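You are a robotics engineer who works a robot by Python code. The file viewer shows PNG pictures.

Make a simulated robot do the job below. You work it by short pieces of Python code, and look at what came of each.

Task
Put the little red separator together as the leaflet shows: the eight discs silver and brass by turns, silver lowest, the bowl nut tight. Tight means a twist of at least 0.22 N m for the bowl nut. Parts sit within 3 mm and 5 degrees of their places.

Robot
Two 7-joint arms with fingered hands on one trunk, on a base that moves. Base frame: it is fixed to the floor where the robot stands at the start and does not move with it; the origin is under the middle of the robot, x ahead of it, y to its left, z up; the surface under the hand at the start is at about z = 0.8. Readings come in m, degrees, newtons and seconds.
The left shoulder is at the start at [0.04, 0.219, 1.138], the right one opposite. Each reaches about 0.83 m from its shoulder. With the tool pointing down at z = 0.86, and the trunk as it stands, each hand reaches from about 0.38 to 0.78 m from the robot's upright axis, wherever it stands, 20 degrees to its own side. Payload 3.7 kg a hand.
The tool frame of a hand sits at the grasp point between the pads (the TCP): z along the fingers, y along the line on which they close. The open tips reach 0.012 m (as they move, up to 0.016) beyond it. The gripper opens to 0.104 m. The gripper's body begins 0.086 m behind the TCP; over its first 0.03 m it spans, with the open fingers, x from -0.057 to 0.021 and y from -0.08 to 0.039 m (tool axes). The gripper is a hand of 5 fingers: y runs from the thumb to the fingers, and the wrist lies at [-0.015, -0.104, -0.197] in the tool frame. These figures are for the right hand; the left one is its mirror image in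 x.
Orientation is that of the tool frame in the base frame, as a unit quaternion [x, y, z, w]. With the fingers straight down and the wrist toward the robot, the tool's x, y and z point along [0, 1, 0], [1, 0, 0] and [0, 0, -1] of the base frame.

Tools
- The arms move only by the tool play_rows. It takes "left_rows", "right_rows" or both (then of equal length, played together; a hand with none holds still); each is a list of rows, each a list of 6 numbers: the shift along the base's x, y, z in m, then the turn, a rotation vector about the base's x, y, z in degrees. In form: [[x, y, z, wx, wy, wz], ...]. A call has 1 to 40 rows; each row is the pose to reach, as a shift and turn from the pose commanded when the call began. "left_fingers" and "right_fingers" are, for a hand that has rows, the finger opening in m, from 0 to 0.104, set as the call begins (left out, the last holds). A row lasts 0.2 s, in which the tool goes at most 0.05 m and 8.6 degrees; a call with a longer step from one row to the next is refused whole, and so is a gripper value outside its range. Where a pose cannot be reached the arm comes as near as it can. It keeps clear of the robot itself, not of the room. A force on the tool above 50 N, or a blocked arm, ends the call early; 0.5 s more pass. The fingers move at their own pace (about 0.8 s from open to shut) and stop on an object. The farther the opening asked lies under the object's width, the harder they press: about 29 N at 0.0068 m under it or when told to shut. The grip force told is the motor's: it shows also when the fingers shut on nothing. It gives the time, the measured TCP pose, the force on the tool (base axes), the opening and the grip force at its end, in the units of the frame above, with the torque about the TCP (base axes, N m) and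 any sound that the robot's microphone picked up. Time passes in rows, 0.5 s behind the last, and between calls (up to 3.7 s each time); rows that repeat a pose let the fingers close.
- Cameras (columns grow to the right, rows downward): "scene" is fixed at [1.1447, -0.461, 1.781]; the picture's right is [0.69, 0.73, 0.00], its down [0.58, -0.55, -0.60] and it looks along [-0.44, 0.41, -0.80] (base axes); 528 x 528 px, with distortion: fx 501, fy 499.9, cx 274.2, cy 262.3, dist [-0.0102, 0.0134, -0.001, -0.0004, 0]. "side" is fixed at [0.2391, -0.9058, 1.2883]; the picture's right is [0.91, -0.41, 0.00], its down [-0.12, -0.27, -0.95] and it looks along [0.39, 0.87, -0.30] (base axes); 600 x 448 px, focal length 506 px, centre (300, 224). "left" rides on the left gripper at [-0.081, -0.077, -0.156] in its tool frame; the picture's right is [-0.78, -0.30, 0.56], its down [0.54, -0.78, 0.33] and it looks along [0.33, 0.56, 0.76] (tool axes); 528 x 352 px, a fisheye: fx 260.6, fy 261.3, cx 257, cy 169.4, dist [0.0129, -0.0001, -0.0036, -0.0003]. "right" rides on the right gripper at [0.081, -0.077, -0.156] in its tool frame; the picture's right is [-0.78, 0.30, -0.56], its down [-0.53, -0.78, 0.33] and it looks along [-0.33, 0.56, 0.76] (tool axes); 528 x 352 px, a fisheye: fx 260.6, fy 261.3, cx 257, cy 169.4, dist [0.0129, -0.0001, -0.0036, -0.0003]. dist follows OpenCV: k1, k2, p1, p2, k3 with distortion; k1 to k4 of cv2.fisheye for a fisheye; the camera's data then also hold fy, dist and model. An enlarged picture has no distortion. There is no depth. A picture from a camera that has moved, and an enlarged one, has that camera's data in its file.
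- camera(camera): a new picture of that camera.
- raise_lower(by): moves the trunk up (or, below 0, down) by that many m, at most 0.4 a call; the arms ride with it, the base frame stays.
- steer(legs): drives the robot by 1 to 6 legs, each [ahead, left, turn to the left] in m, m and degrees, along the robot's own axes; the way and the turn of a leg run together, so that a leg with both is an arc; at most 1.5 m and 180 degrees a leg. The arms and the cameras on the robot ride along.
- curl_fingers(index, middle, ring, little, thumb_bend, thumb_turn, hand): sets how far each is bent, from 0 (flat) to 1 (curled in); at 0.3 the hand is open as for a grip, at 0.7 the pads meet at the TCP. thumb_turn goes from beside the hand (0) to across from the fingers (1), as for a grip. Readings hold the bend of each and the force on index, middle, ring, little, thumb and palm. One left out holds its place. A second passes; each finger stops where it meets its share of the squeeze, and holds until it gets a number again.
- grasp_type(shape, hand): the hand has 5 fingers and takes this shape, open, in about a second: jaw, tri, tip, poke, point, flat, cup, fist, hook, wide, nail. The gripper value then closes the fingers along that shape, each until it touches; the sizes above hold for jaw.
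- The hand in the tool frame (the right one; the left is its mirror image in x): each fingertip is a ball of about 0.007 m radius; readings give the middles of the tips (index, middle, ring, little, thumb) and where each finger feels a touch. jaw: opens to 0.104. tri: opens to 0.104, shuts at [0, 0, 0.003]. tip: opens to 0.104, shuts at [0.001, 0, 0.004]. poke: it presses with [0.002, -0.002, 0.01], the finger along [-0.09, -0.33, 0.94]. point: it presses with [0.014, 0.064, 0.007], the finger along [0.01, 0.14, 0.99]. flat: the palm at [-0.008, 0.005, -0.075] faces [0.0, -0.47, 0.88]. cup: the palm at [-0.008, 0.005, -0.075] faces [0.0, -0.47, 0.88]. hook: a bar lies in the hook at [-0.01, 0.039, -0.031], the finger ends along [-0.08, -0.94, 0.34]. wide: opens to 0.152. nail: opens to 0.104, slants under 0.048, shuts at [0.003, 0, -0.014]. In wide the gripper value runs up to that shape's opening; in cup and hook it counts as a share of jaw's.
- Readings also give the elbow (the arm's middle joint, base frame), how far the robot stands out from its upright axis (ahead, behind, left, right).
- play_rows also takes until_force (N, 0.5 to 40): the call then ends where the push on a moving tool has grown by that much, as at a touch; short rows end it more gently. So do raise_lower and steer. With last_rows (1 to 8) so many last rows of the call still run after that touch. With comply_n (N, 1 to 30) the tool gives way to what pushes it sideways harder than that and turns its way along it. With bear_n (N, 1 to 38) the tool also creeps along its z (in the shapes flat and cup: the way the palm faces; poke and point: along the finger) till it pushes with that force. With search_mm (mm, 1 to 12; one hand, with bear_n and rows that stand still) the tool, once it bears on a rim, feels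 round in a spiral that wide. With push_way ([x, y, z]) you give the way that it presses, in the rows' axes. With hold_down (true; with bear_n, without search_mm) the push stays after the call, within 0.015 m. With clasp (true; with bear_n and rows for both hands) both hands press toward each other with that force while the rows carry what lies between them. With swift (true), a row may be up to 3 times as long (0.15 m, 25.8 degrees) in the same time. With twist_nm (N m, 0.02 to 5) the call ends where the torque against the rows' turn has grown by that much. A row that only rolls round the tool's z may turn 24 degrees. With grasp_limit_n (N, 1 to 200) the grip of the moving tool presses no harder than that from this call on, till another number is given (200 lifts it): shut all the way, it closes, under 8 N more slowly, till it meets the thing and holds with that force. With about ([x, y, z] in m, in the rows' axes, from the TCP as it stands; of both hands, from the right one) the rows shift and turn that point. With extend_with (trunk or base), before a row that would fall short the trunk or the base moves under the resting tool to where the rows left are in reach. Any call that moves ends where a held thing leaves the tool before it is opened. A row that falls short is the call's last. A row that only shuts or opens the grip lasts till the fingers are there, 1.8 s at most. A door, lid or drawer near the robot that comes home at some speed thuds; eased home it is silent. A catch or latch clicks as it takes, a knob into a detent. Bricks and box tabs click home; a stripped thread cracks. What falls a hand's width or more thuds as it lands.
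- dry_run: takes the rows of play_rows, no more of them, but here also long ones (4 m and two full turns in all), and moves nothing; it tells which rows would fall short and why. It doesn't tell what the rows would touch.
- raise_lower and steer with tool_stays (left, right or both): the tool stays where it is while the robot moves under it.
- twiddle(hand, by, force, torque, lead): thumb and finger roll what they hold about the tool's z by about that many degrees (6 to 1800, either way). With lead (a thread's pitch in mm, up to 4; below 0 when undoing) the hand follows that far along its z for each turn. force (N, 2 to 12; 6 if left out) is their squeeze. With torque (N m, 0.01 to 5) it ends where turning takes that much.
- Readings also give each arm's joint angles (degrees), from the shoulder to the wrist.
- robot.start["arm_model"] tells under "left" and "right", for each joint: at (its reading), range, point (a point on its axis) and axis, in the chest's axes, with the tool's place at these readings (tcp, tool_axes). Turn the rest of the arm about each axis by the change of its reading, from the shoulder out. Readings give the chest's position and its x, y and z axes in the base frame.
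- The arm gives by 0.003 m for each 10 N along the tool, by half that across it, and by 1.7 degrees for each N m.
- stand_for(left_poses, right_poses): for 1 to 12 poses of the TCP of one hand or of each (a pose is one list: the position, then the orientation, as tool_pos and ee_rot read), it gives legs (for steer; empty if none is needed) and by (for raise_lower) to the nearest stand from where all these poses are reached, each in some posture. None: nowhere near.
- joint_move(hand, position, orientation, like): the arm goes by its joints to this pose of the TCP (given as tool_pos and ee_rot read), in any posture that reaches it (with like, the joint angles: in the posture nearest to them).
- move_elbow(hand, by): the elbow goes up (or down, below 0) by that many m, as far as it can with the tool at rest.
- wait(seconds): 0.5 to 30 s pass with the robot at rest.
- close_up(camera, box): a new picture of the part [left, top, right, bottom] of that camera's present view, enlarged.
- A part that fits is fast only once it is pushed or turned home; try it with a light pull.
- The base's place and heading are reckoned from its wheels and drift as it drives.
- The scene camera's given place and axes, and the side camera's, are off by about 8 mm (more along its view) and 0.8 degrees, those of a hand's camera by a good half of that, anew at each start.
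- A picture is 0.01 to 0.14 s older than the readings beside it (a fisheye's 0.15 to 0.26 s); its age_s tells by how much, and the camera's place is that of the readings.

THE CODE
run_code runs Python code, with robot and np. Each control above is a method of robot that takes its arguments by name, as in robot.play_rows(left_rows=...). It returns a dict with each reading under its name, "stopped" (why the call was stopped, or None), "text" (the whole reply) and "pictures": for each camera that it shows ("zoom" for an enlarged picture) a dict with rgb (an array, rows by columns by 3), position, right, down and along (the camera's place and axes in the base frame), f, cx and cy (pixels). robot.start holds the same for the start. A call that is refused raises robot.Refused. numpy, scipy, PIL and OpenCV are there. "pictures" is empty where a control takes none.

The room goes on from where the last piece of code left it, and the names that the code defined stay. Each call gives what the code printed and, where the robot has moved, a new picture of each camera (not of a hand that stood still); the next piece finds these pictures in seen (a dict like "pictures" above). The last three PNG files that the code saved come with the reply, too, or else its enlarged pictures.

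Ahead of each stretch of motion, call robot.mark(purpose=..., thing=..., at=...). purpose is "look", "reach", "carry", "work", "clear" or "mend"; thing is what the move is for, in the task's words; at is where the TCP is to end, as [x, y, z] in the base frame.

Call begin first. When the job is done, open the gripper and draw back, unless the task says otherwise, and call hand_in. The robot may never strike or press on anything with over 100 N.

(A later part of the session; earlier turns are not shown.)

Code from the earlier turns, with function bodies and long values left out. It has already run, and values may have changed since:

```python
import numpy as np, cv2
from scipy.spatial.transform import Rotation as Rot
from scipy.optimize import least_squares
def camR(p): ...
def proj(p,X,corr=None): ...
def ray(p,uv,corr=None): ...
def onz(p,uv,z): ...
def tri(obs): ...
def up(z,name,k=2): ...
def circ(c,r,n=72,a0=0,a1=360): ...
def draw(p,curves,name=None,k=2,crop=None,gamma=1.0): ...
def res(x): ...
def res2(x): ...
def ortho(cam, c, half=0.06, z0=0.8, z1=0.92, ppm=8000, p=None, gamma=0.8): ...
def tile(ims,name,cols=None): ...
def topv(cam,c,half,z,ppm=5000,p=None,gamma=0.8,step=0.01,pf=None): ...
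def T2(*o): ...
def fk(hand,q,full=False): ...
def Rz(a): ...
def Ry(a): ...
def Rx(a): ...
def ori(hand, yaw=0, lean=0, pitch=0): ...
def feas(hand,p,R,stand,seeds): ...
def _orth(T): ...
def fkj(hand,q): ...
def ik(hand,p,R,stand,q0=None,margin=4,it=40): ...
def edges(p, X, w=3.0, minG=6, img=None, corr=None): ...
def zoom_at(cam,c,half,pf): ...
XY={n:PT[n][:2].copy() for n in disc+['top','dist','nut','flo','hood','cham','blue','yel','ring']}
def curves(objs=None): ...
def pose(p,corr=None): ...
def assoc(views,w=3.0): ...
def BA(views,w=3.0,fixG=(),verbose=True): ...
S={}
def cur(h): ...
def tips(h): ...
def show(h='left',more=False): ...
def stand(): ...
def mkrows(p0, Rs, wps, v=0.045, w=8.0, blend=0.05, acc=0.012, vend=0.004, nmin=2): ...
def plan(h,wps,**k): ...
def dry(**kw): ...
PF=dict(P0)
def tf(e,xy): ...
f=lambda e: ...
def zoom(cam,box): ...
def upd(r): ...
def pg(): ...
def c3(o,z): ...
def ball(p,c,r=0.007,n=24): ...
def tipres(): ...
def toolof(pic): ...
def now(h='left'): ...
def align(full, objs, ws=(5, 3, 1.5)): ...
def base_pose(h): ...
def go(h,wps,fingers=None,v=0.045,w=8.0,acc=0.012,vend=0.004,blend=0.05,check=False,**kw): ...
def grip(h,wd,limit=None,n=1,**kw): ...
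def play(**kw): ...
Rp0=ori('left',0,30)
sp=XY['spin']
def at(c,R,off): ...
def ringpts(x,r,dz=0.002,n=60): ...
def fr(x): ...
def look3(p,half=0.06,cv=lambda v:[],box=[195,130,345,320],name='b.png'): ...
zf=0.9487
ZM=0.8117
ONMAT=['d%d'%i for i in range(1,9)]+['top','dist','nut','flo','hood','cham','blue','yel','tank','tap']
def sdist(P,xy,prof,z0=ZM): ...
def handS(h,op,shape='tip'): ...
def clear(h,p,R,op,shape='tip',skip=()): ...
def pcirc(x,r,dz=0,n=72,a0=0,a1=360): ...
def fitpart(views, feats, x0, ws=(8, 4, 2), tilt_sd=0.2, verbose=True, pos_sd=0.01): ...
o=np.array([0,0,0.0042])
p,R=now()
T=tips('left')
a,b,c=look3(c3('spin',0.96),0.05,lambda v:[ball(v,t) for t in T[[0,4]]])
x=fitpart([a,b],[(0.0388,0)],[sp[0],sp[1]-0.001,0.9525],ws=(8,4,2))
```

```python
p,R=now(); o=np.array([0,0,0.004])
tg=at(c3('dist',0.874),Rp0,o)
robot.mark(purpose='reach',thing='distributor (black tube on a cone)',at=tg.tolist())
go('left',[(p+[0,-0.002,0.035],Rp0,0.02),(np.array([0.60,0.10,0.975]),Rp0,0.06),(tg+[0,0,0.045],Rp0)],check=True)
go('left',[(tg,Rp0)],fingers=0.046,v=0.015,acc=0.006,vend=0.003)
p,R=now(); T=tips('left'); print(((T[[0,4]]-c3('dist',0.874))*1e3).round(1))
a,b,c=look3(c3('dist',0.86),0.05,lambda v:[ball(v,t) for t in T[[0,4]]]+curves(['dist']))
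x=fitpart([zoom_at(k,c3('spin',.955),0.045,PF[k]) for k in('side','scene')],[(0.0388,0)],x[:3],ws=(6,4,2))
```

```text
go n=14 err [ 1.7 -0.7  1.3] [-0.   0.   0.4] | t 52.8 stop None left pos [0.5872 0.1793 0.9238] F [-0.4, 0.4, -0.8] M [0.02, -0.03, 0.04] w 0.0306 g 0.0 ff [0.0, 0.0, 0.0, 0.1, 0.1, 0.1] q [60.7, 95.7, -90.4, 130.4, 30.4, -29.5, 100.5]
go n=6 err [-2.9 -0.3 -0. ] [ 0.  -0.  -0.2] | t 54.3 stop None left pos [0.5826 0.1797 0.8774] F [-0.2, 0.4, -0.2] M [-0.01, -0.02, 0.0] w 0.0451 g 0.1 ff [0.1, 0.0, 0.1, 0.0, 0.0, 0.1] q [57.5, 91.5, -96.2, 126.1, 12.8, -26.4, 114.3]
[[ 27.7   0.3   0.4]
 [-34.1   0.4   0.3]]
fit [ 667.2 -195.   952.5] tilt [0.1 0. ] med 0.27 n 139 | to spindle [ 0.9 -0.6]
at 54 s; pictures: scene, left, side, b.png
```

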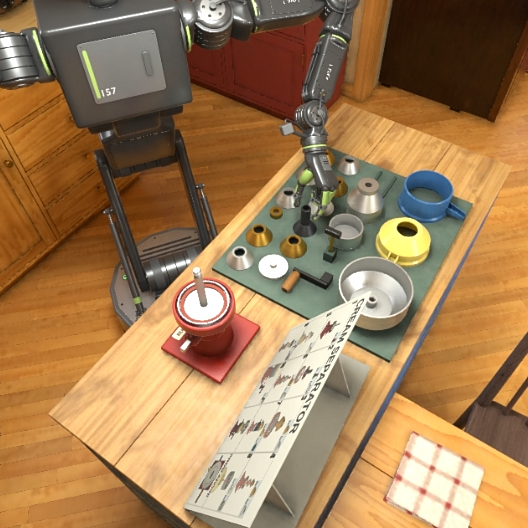

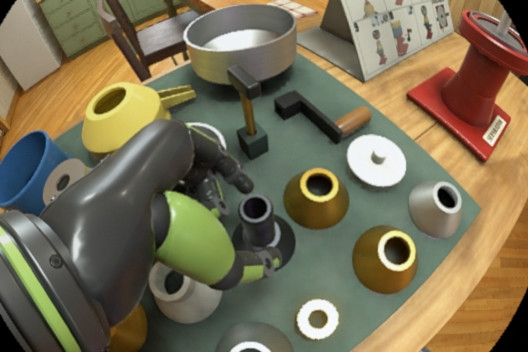

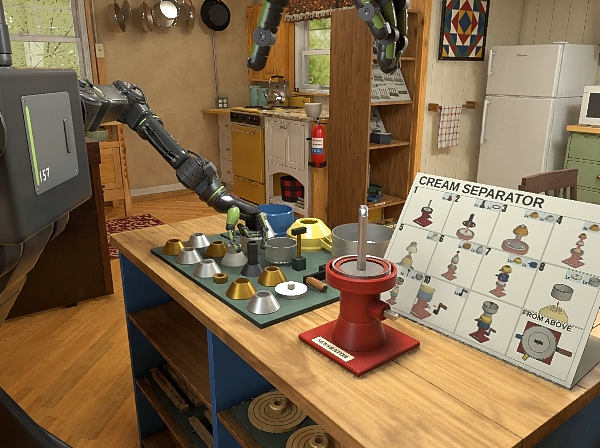

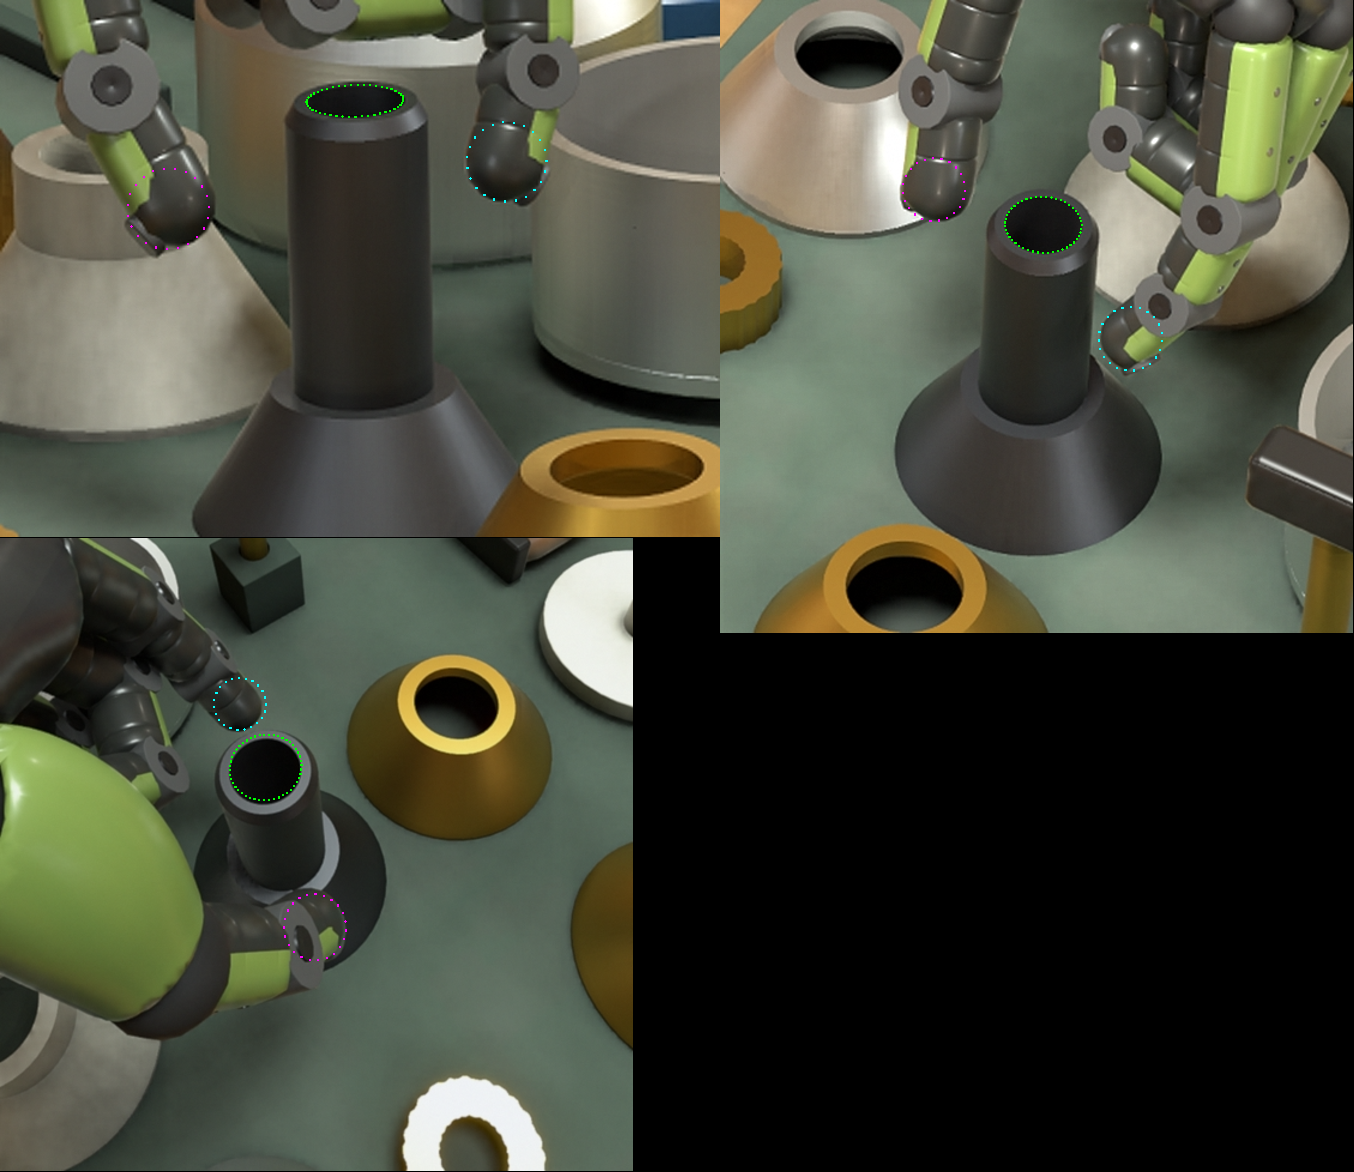

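```python
EST={}
p,R=now(); EST['left']=(p-np.array([-0.0012,-0.0009,0.0006]),Rp0.copy())
def play(**kw):
    if 'left_rows' in kw and 'right_rows' in kw:
        n=max(len(kw['left_rows']),len(kw['right_rows']))
        for h in('left','right'): kw[h+'_rows']=kw[h+'_rows']+[kw[h+'_rows'][-1]]*(n-len(kw[h+'_rows']))
    r=upd(robot.play_rows(**kw))
    for h in('left','right'):
        if h+'_rows' in kw and h in EST:
            l=np.array(kw[h+'_rows'][-1],float)
            if r['stopped'] or any(k in kw for k in('bear_n','comply_n','about')): EST.pop(h)
            else: EST[h]=(EST[h][0]+l[:3],Rot.from_rotvec(np.radians(l[3:])).as_matrix()@EST[h][1])
    ex=[l for l in r['text'].split('\n') if not l.startswith(('left_','right_','t:','trunk travel','robot x','stands out','chest ','left joints allow','right joints allow'))]
    if ex: print('>>',' | '.join(ex))
    return r
def go(h,wps,fingers=None,v=0.045,w=8.0,acc=0.012,vend=0.004,blend=0.05,check=False,fine=False,**kw):
    p,R=now(h)
    if h not in EST or np.linalg.norm(EST[h][0]-p)>0.005: EST[h]=(p,R)
    if not fine:
        EST[h]=(EST[h][0]*0.75+0.25*p,Rot.from_rotvec(0.3*Rot.from_matrix(R@EST[h][1].T).as_rotvec()).as_matrix()@EST[h][1])
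        d=EST[h][0]-p; p,R=EST[h]
    rows=mkrows(p,R,wps,v=v,w=w,acc=acc,vend=vend,blend=blend)
    if check:
        t=robot.dry_run(**{h+'_rows':rows})['text']
        if not t.startswith('every row is in reach'): print('DRY',t[:600]); raise RuntimeError('not in reach')
    if fingers is not None: kw[h+'_fingers']=fingers
    r=play(**{h+'_rows':rows},**kw); p,R=now(h)
    Rt=[x[1] for x in wps if x[1] is not None]
    print('go n=%d err'%len(rows),((p-np.array(wps[-1][0]))*1e3).round(1),(np.degrees(Rot.from_matrix(R@Rt[-1].T).as_rotvec()).round(1) if Rt else ''),end=' | '); show(h)
    return r
def grip(h,wd,limit=None,n=1,to=None,**kw):
    if limit is not None: kw['grasp_limit_n']=limit
    d=np.zeros(3) if to is None else np.array(to)-now(h)[0]
    r=play(**{h+'_rows':[[*map(float,d),0,0,0]]*n,h+'_fingers':wd},**kw); now(h); show(h); print('  tips',S[h+'_fingertips'][0],S[h+'_fingertips'][1],S[h+'_fingertips'][4]); return r
grip('left',0.0,limit=7.5,to=tg,n=8)
p,R=now(); T=tips('left'); print(((T[[0,4]]-c3('dist',0.874))*1e3).round(1))
DF=[(0.0084,0.078),(0.0315,0.0005,'front'),(0.0123,0.0745,'front')]
a,b,c=look3(c3('dist',0.85),0.05,lambda v:[ball(v,t) for t in T[[0,4]]]+curves(['dist']))
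x=fitpart([a,b],DF,c3('dist',ZM))
```

```text
t 56.4 stop None left pos [0.5843 0.1807 0.8793] F [0.2, 0.2, 0.1] M [-0.02, 0.03, 0.0] w 0.0212 g 7.9 ff [6.2, 0.0, 0.1, 0.1, 6.1, 0.0] q [57.6, 91.4, -95.9, 125.6, 14.0, -26.1, 113.3]
  tips [-0.001, 0.0158, 0.0036] [0.0087, -0.0026, -0.0533] [0.0004, -0.0175, 0.0029]
[[ 14.6  -0.1   2.6]
 [-18.7   1.6   2.5]]
fit [585.2 178.2 812.4] tilt [ 0.8 -0.1] med 0.49 n 381 | to spindle [-81.1 372.6]
at 56 s; pictures: scene, left, side, b.png
```

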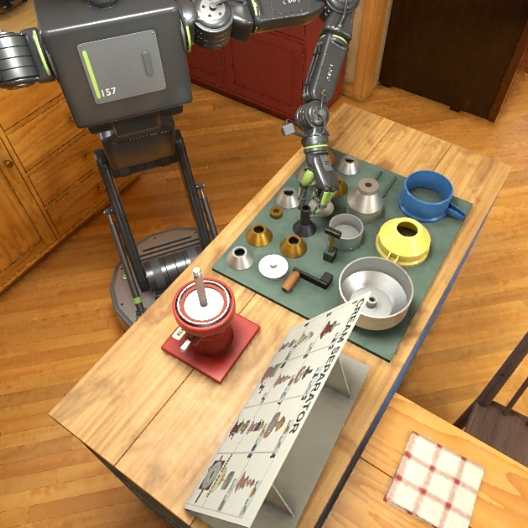

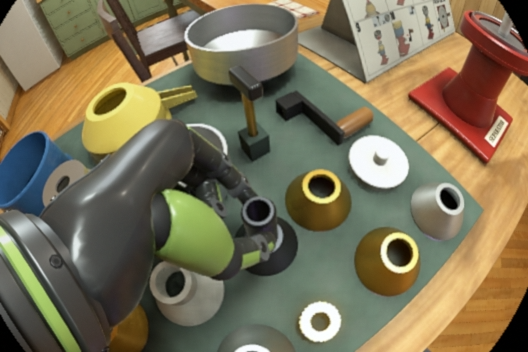

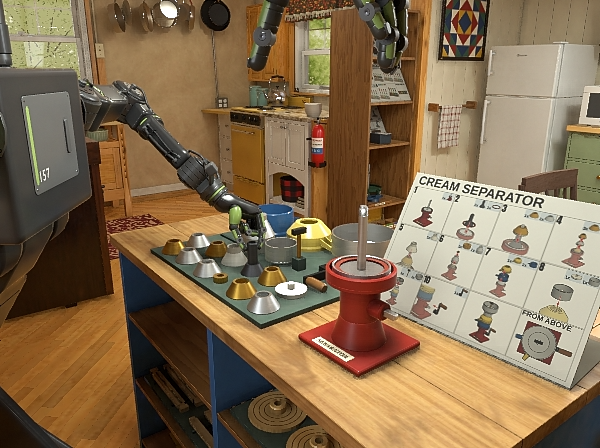

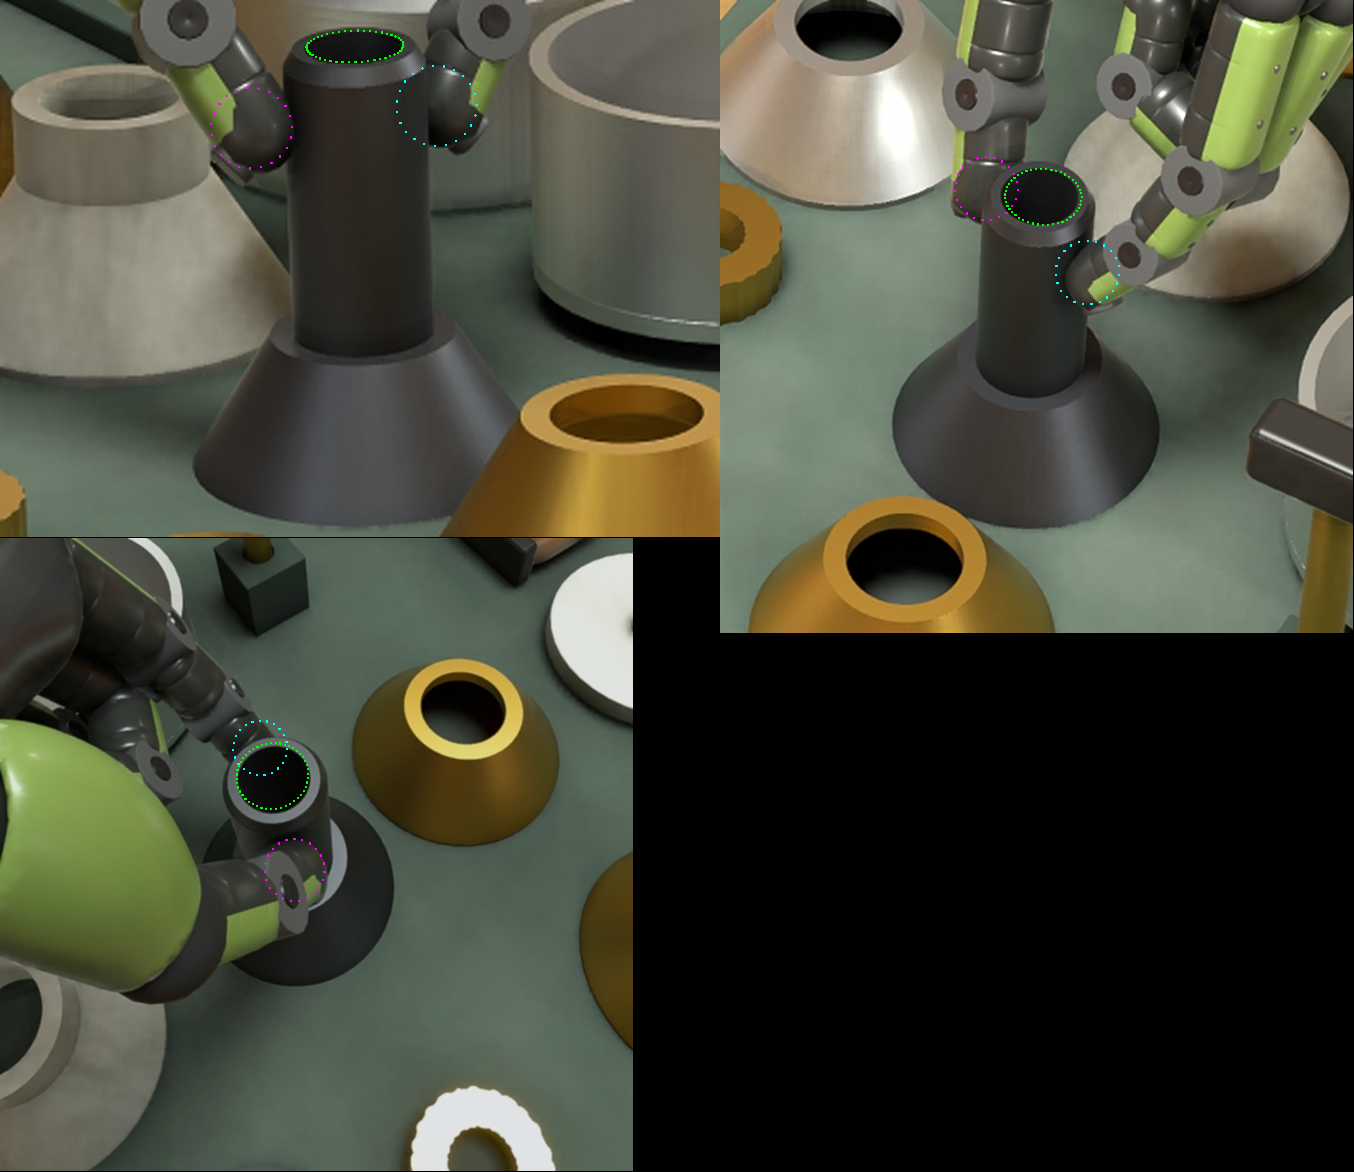

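```python
def carry(n,x,zbase,Rt,lift=0.12,extra=0.02,check=True):
    p,R=now(); off=R.T@(np.array(x[:3])-p); tg=at([*sp,zbase],Rt,off)
    d=(p-tg)[:2]; d=d/np.linalg.norm(d)
    go('left',[(p+[0,0,lift],R,0.08),(tg+[*(d*0.11),extra],Rt,0.08),(tg+[0,0,extra*0.6],Rt,0.012),(tg,Rt)],check=check)
    p,R=now(); return off,p+R@off
robot.mark(purpose='carry',thing='distributor (black tube on a cone)',at=[sp[0],sp[1]+0.002,1.016])
ONMAT.remove('dist'); 
off,x0=carry('dist',x,1.071,Rp0)
a,b,c=look3(x0+[0,0,0.03],0.055)
x=fitpart([a,b],DF,x0,ws=(12,6,3,2))
tile([draw(v,[pcirc(x,f[0],f[1],36) for f in DF],k=1.3) for v in(a,b)],'b.png')
```

```text
go n=17 err [ 0.2 -1.  -1.8] [-0.1 -0.3 -0.1] | t 60.9 stop None left pos [ 0.6656 -0.1929  1.1361] F [-0.2, -0.7, -1.4] M [-0.01, -0.03, 0.01] w 0.0205 g 7.2 ff [6.0, 0.0, 0.1, 0.0, 6.0, 0.0] q [91.2, 23.7, -74.8, 92.7, 53.4, -78.7, 99.1]
fit [ 664.6 -194.6 1069.8] tilt [0.6 1.2] med 0.46 n 394 | to spindle [-1.7 -0.1]
at 61 s; pictures: scene, left, side, b.png
```

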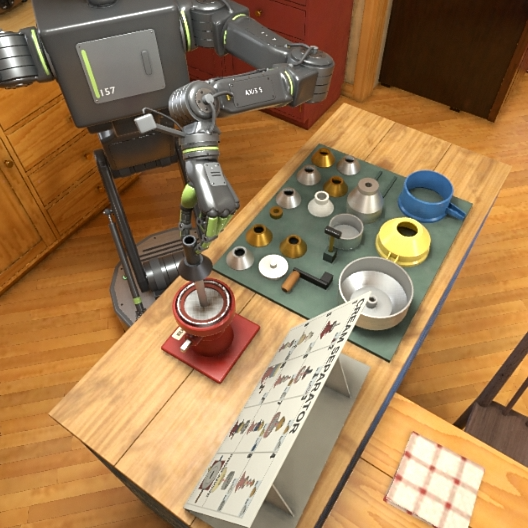

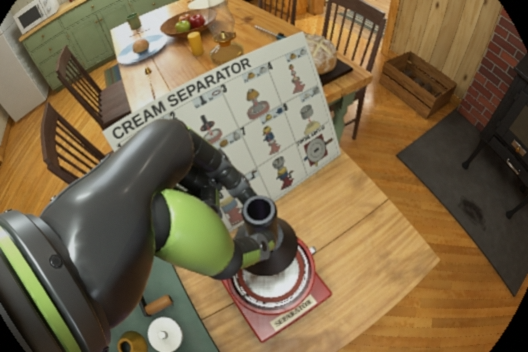

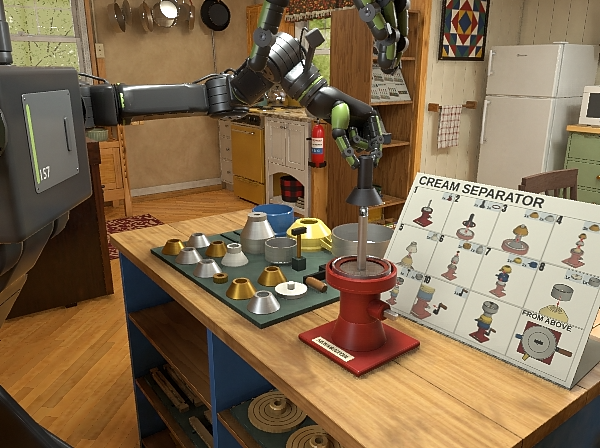

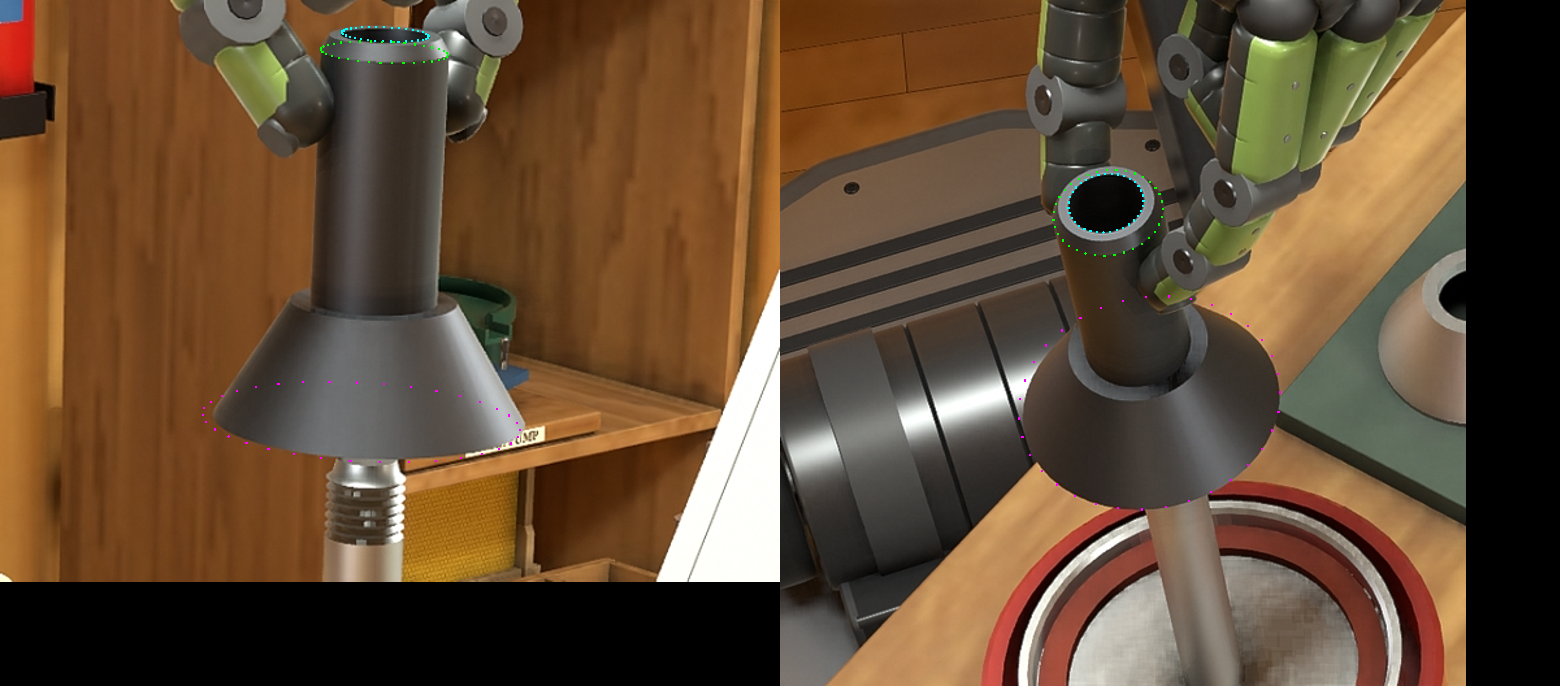

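```python
def fcurves(x,f,v):
    t,_=pose(v); Rm=Rot.from_rotvec([x[3],x[4],0]).as_matrix(); c=Rm.T@(t-np.array(x[:3])); az=np.degrees(np.arctan2(c[1],c[0]))
    if f[0]=='sil':
        _,r0,z0,r1,z1=f; k=(r1-r0)/(z1-z0); q=(r0+k*(c[2]-z0))/np.hypot(c[0],c[1])
        if abs(q)>0.93: return []
        o=[]; u=np.linspace(0.08,0.92,20)
        for sg in(-1,1):
            ph=np.radians(az)+sg*np.arccos(q); r=r0+u*(r1-r0); o.append(np.array(x[:3])+np.stack([r*np.cos(ph),r*np.sin(ph),z0+u*(z1-z0)],1)@Rm.T)
        return o
    rng=(0,360) if len(f)<3 else ((az-85,az+85) if f[2]=='front' else (az+95,az+265))
    return [pcirc(x,f[0],f[1],60 if len(f)<3 else 36,*rng)]
def fitpart(views,feats,x0,ws=(8,4,2),tilt_sd=0.2,verbose=True,pos_sd=0.01):
    x=np.array(list(x0)+[0]*(5-len(x0)),float); xs=x.copy()
    for w in ws:
        rec=[]
        for v in views:
            for f in feats:
                for j,X in enumerate(fcurves(x,f,v)):
                    i,e,N=edges(v,X,w,minG=4); rec.append((v,f,j,i,e,N))
        def g(y):
            o=[]
            for v,f,j,i,e,N in rec:
                cc=fcurves(y,f,v); o.append(((proj(v,cc[j][i])-e)*N).sum(1) if cc else np.zeros(len(i)))
            return np.concatenate(o+[(y[3:]-xs[3:])/tilt_sd,(y[:3]-xs[:3])/pos_sd])
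        s=least_squares(g,x,loss='cauchy',f_scale=max(0.5,w/3),x_scale=[.001]*3+[.02]*2,max_nfev=15); x=s.x
    if verbose: print('fit',(x[:3]*1e3).round(1),'tilt',np.degrees(x[3:]).round(1),'med',np.median(np.abs(s.fun)).round(2),'n',len(s.fun),'| to spindle',((x[:2]-XY['spin'])*1e3).round(1))
    return x
def showfit(views,feats,x,name='b.png',k=1.2):
    tile([draw(v,[c_ for f in feats for c_ in fcurves(x,f,v)],k=k) for v in views],name)
DF=[(0.0084,0.078),(0.0309,0.0,'front'),(0.0123,0.0745,'front'),('sil',0.0123,0.028,0.0123,0.074),('sil',0.0309,0.0,0.0162,0.026)]
x=fitpart([a,b],DF,x0,ws=(10,6,3,2)); showfit([a,b],DF,x)
```

```text
fit [ 665.8 -195.1 1069.9] tilt [0.3 0.4] med 0.55 n 401 | to spindle [-0.5 -0.7]
at 61 s; pictures: b.png
```

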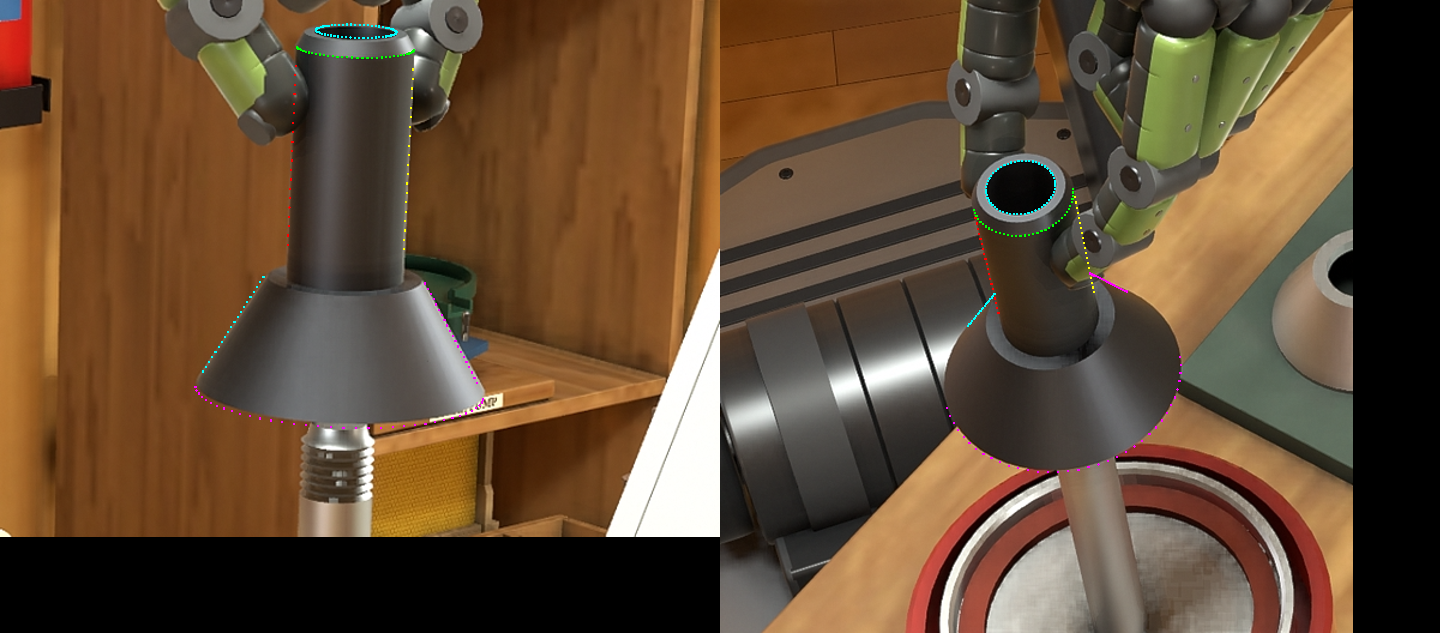

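```python
p,R=now(); d=np.array([*(sp-x[:2]),zf-0.002-x[2]])
r=go('left',[(p+[d[0],d[1],-0.004],None,0.003),(p+d,None)],v=0.012,acc=0.005,vend=0.003,fine=True,until_force=5)
p2,R=now(); print('base z',x[2]+p2[2]-p[2])
a,b,c=look3(c3('spin',0.99),0.06)
x=fitpart([a,b],DF,[*sp,x[2]+p2[2]-p[2]],ws=(8,4,2))
```

```text
go n=13 err [0.1 0.9 1.3]  | t 66.9 stop None left pos [ 0.6662 -0.1913  1.0142] F [0.9, -0.3, 1.8] M [-0.01, 0.01, 0.0] w 0.0207 g 7.0 ff [5.8, 0.0, 0.0, 0.0, 5.6, 0.0] q [80.0, 25.5, -82.3, 94.8, 41.1, -69.1, 106.0]
base z 0.948015049790339
fit [ 666.5 -194.9  947.8] tilt [0.2 0.2] med 0.56 n 351 | to spindle [ 0.2 -0.5]
at 67 s; pictures: scene, left, side, b.png
```

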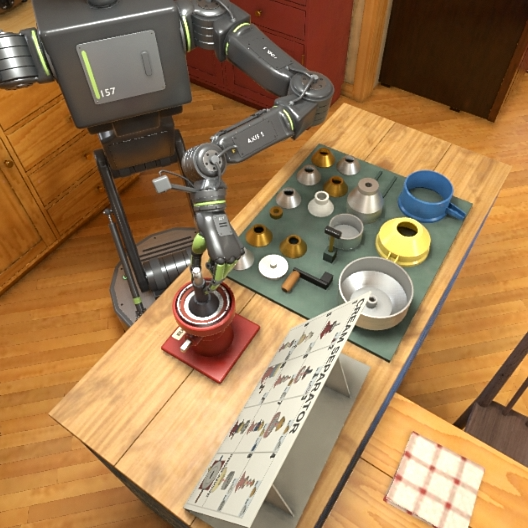

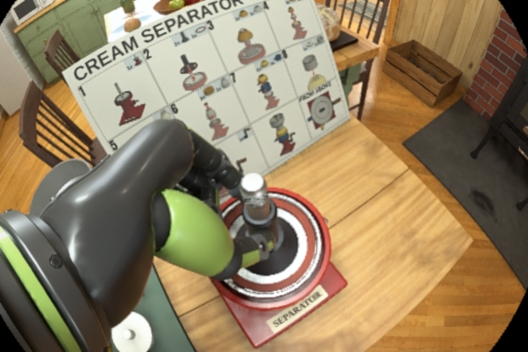

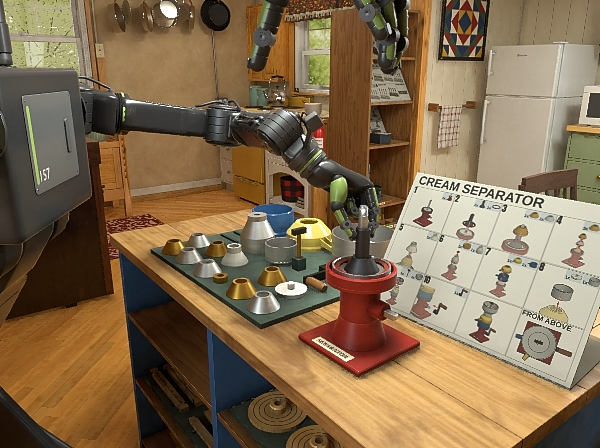

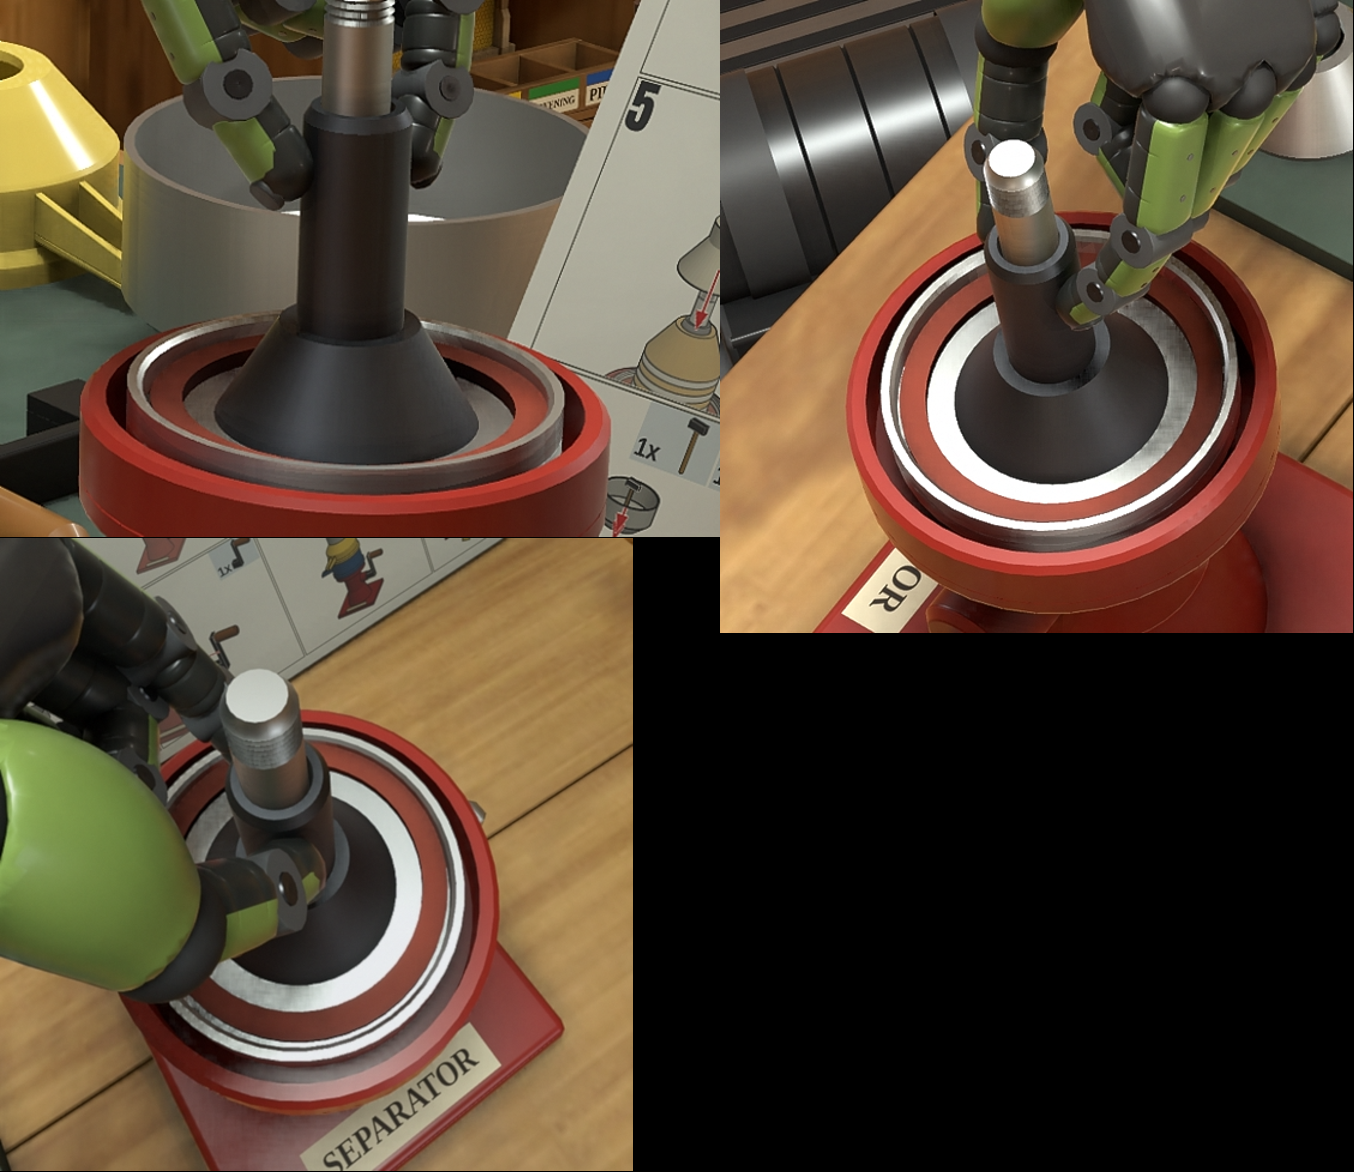

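```python
_go1=go
def go(h,wps,fingers=None,v=0.045,w=8.0,acc=0.012,vend=0.004,blend=0.05,check=False,fine=False,hold=0,tail=0,**kw):
    p,R=now(h)
    if h not in EST or np.linalg.norm(EST[h][0]-p)>0.005: EST[h]=(p,R)
    if not fine:
        EST[h]=(EST[h][0]*0.75+0.25*p,Rot.from_rotvec(0.3*Rot.from_matrix(R@EST[h][1].T).as_rotvec()).as_matrix()@EST[h][1]); p,R=EST[h]
    rows=[[0.]*6]*hold+mkrows(p,R,wps,v=v,w=w,acc=acc,vend=vend,blend=blend); rows+=[rows[-1]]*tail
    if check:
        t=robot.dry_run(**{h+'_rows':rows})['text']
        if not t.startswith('every row is in reach'): print('DRY',t[:600]); raise RuntimeError('not in reach')
    if fingers is not None: kw[h+'_fingers']=fingers
    r=play(**{h+'_rows':rows},**kw); p,R=now(h)
    Rt=[x[1] for x in wps if x[1] is not None]
    print('go n=%d err'%len(rows),((p-np.array(wps[-1][0]))*1e3).round(1),(np.degrees(Rot.from_matrix(R@Rt[-1].T).as_rotvec()).round(1) if Rt else ''),end=' | '); show(h)
    return r
CF=[(0.018,0.030),(0.0129,0.030),(0.0343,0.0,'front'),('sil',0.0343,0.001,0.018,0.030)]
def reach(n,Rg,z,op,thing,o=(0,0,0.004),side=0.075,rise=0.012,hold=2,above=0.085):
    p,R=now(); tg=at(c3(n,z),Rg,np.array(o))
    robot.mark(purpose='reach',thing=thing,at=tg.tolist())
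    out=R@np.array([1.,0,0]); out[2]=0; out/=np.linalg.norm(out)
    w1=p+out*side+[0,0,rise]; w2=tg+[0,0,above]
    far=np.linalg.norm((w2-w1)[:2])
    wps=[(w1,R,0.04)]
    if far>0.2: wps.append((np.r_[w2[:2]+(w1-w2)[:2]/far*0.06,max(0.975,w2[2])],Rg,0.06))
    wps+=[(w2,Rg,0.04),(tg,Rg)]
    go('left',wps,fingers=op,hold=hold,check=True,grasp_limit_n=200)
    return tg
tg=reach('d8',ori('left',-15,30),ZM+0.021,0.068,'silver disc 1')
p,R=now(); T=tips('left'); print(((T[[0,4]]-c3('d8',ZM))*1e3).round(1))
grip('left',0.0,limit=7.5,to=tg,n=7)
p,R=now(); T=tips('left'); print(((T[[0,4]]-c3('d8',ZM))*1e3).round(1))
a,b,c=look3(c3('d8',0.835),0.045,lambda v:[ball(v,t) for t in T[[0,4]]]+curves(['d8']))
x=fitpart([a,b],CF,c3('d8',ZM))
```

```text
go n=14 err [-0.7 -0.3 -2. ] [ 0.1  0.1 -0.1] | t 71.2 stop None left pos [ 0.5475 -0.0064  0.8342] F [0.1, 0.7, 0.2] M [-0.01, -0.01, 0.03] w 0.0679 g 0.0 ff [0.1, 0.0, 0.0, 0.0, 0.0, 0.0] q [51.1, 59.3, -89.9, 120.5, 11.5, -42.3, 108.2]
[[ 39.1 -10.8  19.4]
 [-41.   10.5  20.4]]
t 73.1 stop None left pos [ 0.5492 -0.0041  0.8361] F [-0.1, 0.9, 1.9] M [0.0, 0.0, 0.0] w 0.0421 g 5.4 ff [4.0, 0.0, 0.0, 0.0, 4.3, 0.1] q [51.4, 59.6, -89.8, 120.8, 12.1, -42.4, 107.9]
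  tips [-0.0003, 0.0268, 0.0037] [0.0081, -0.0039, -0.0532] [0.0001, -0.0305, 0.003]
[[ 26.9  -5.1  21.3]
 [-28.3  10.5  21.7]]
fit [546.8  -8.2 811.7] tilt [0.3 0.6] med 0.53 n 356 | to spindle [-119.5  186.3]
at 73 s; pictures: scene, left, side, b.png
```

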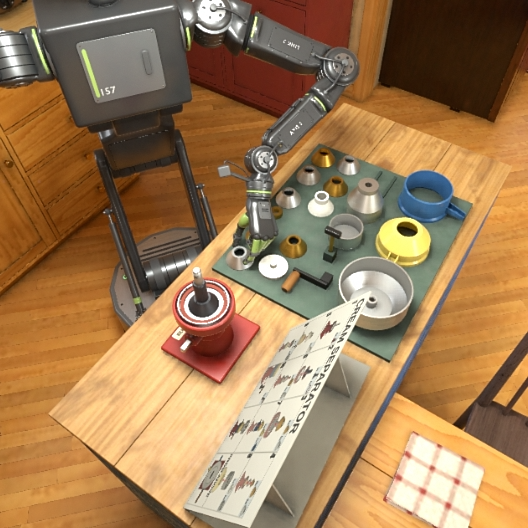

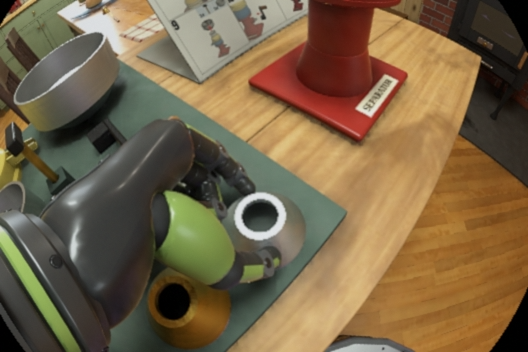

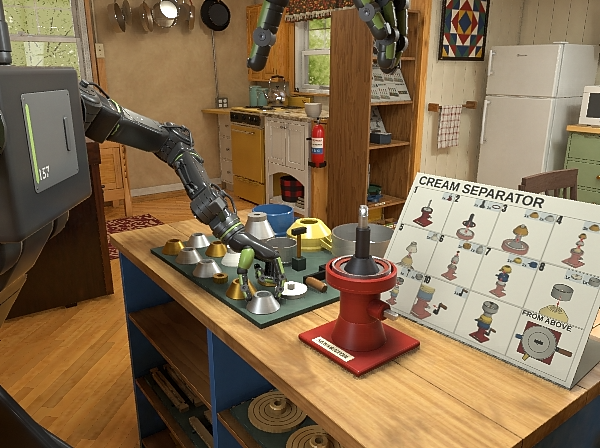

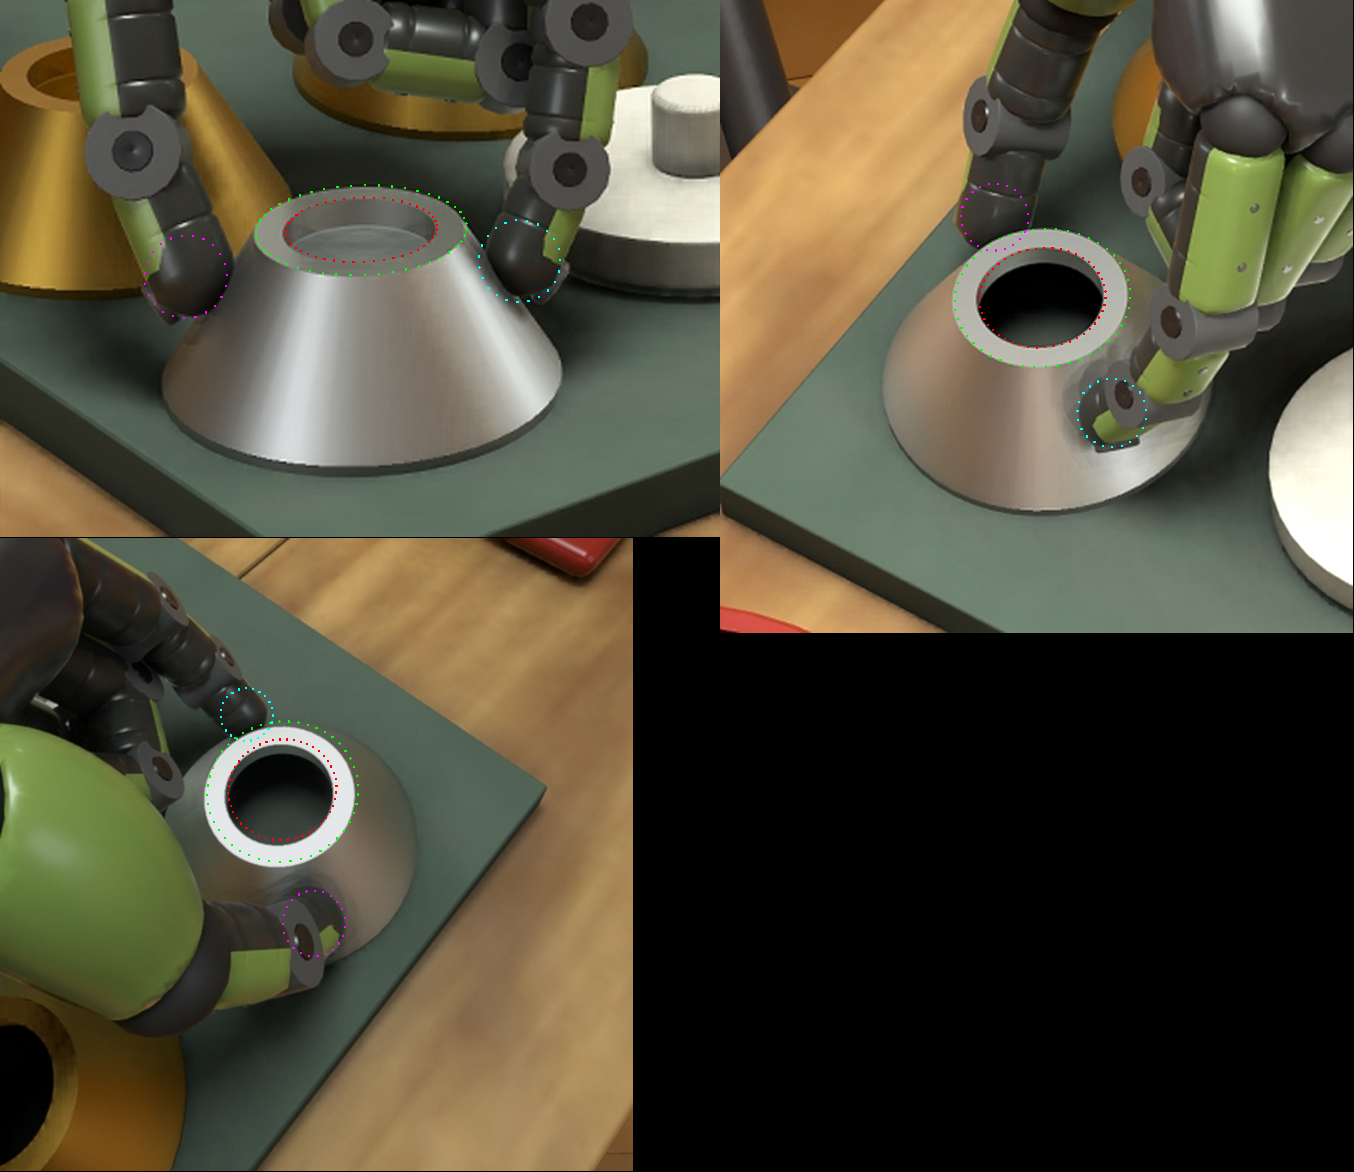

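```python
robot.mark(purpose='carry',thing='silver disc 1',at=[sp[0],sp[1]+0.002,0.977])
p,R=now(); off=R.T@(x[:3]-p)
go('left',[(p+[0,0,0.02],None)],v=0.008,acc=0.004,vend=0.004)
p,R=now(); x0=p+R@off
a,b,c=look3(x0+[0,0,0.02],0.045)
x=fitpart([a,b],CF,x0,ws=(14,8,4,2)); print('slip',((x[:3]-x0)*1e3).round(1), S['left_fingertips'][0],S['left_fingertips'][4])
```

```text
>> stopped in row 4 (left hand): the held thing left the tool; the commanded pose is now the measured one
go n=4 err [-1.9 -0.2 -2.4]  | t 74.6 stop stopped in row 4 (left hand): the held thing left the tool; the commanded pose is now the measured one left pos [ 0.5473 -0.0043  0.8537] F [-0.5, -0.2, 0.6] M [-0.02, -0.01, -0.01] w 0.0175 g 0.2 ff [0.0, 0.0, 0.0, 0.1, 0.0, 0.1] q [53.2, 60.9, -89.3, 123.2, 15.1, -43.9, 106.4]
fit [545.2  -8.7 827.7] tilt [-1.9 -1.8] med 0.65 n 130 | to spindle [-121.1  185.8]
slip [ 0.4 -0.3 -1.6] [-0.0003, 0.0155, 0.0036] [0.0002, -0.0187, 0.0027]
at 75 s; pictures: scene, left, side, b.png
```

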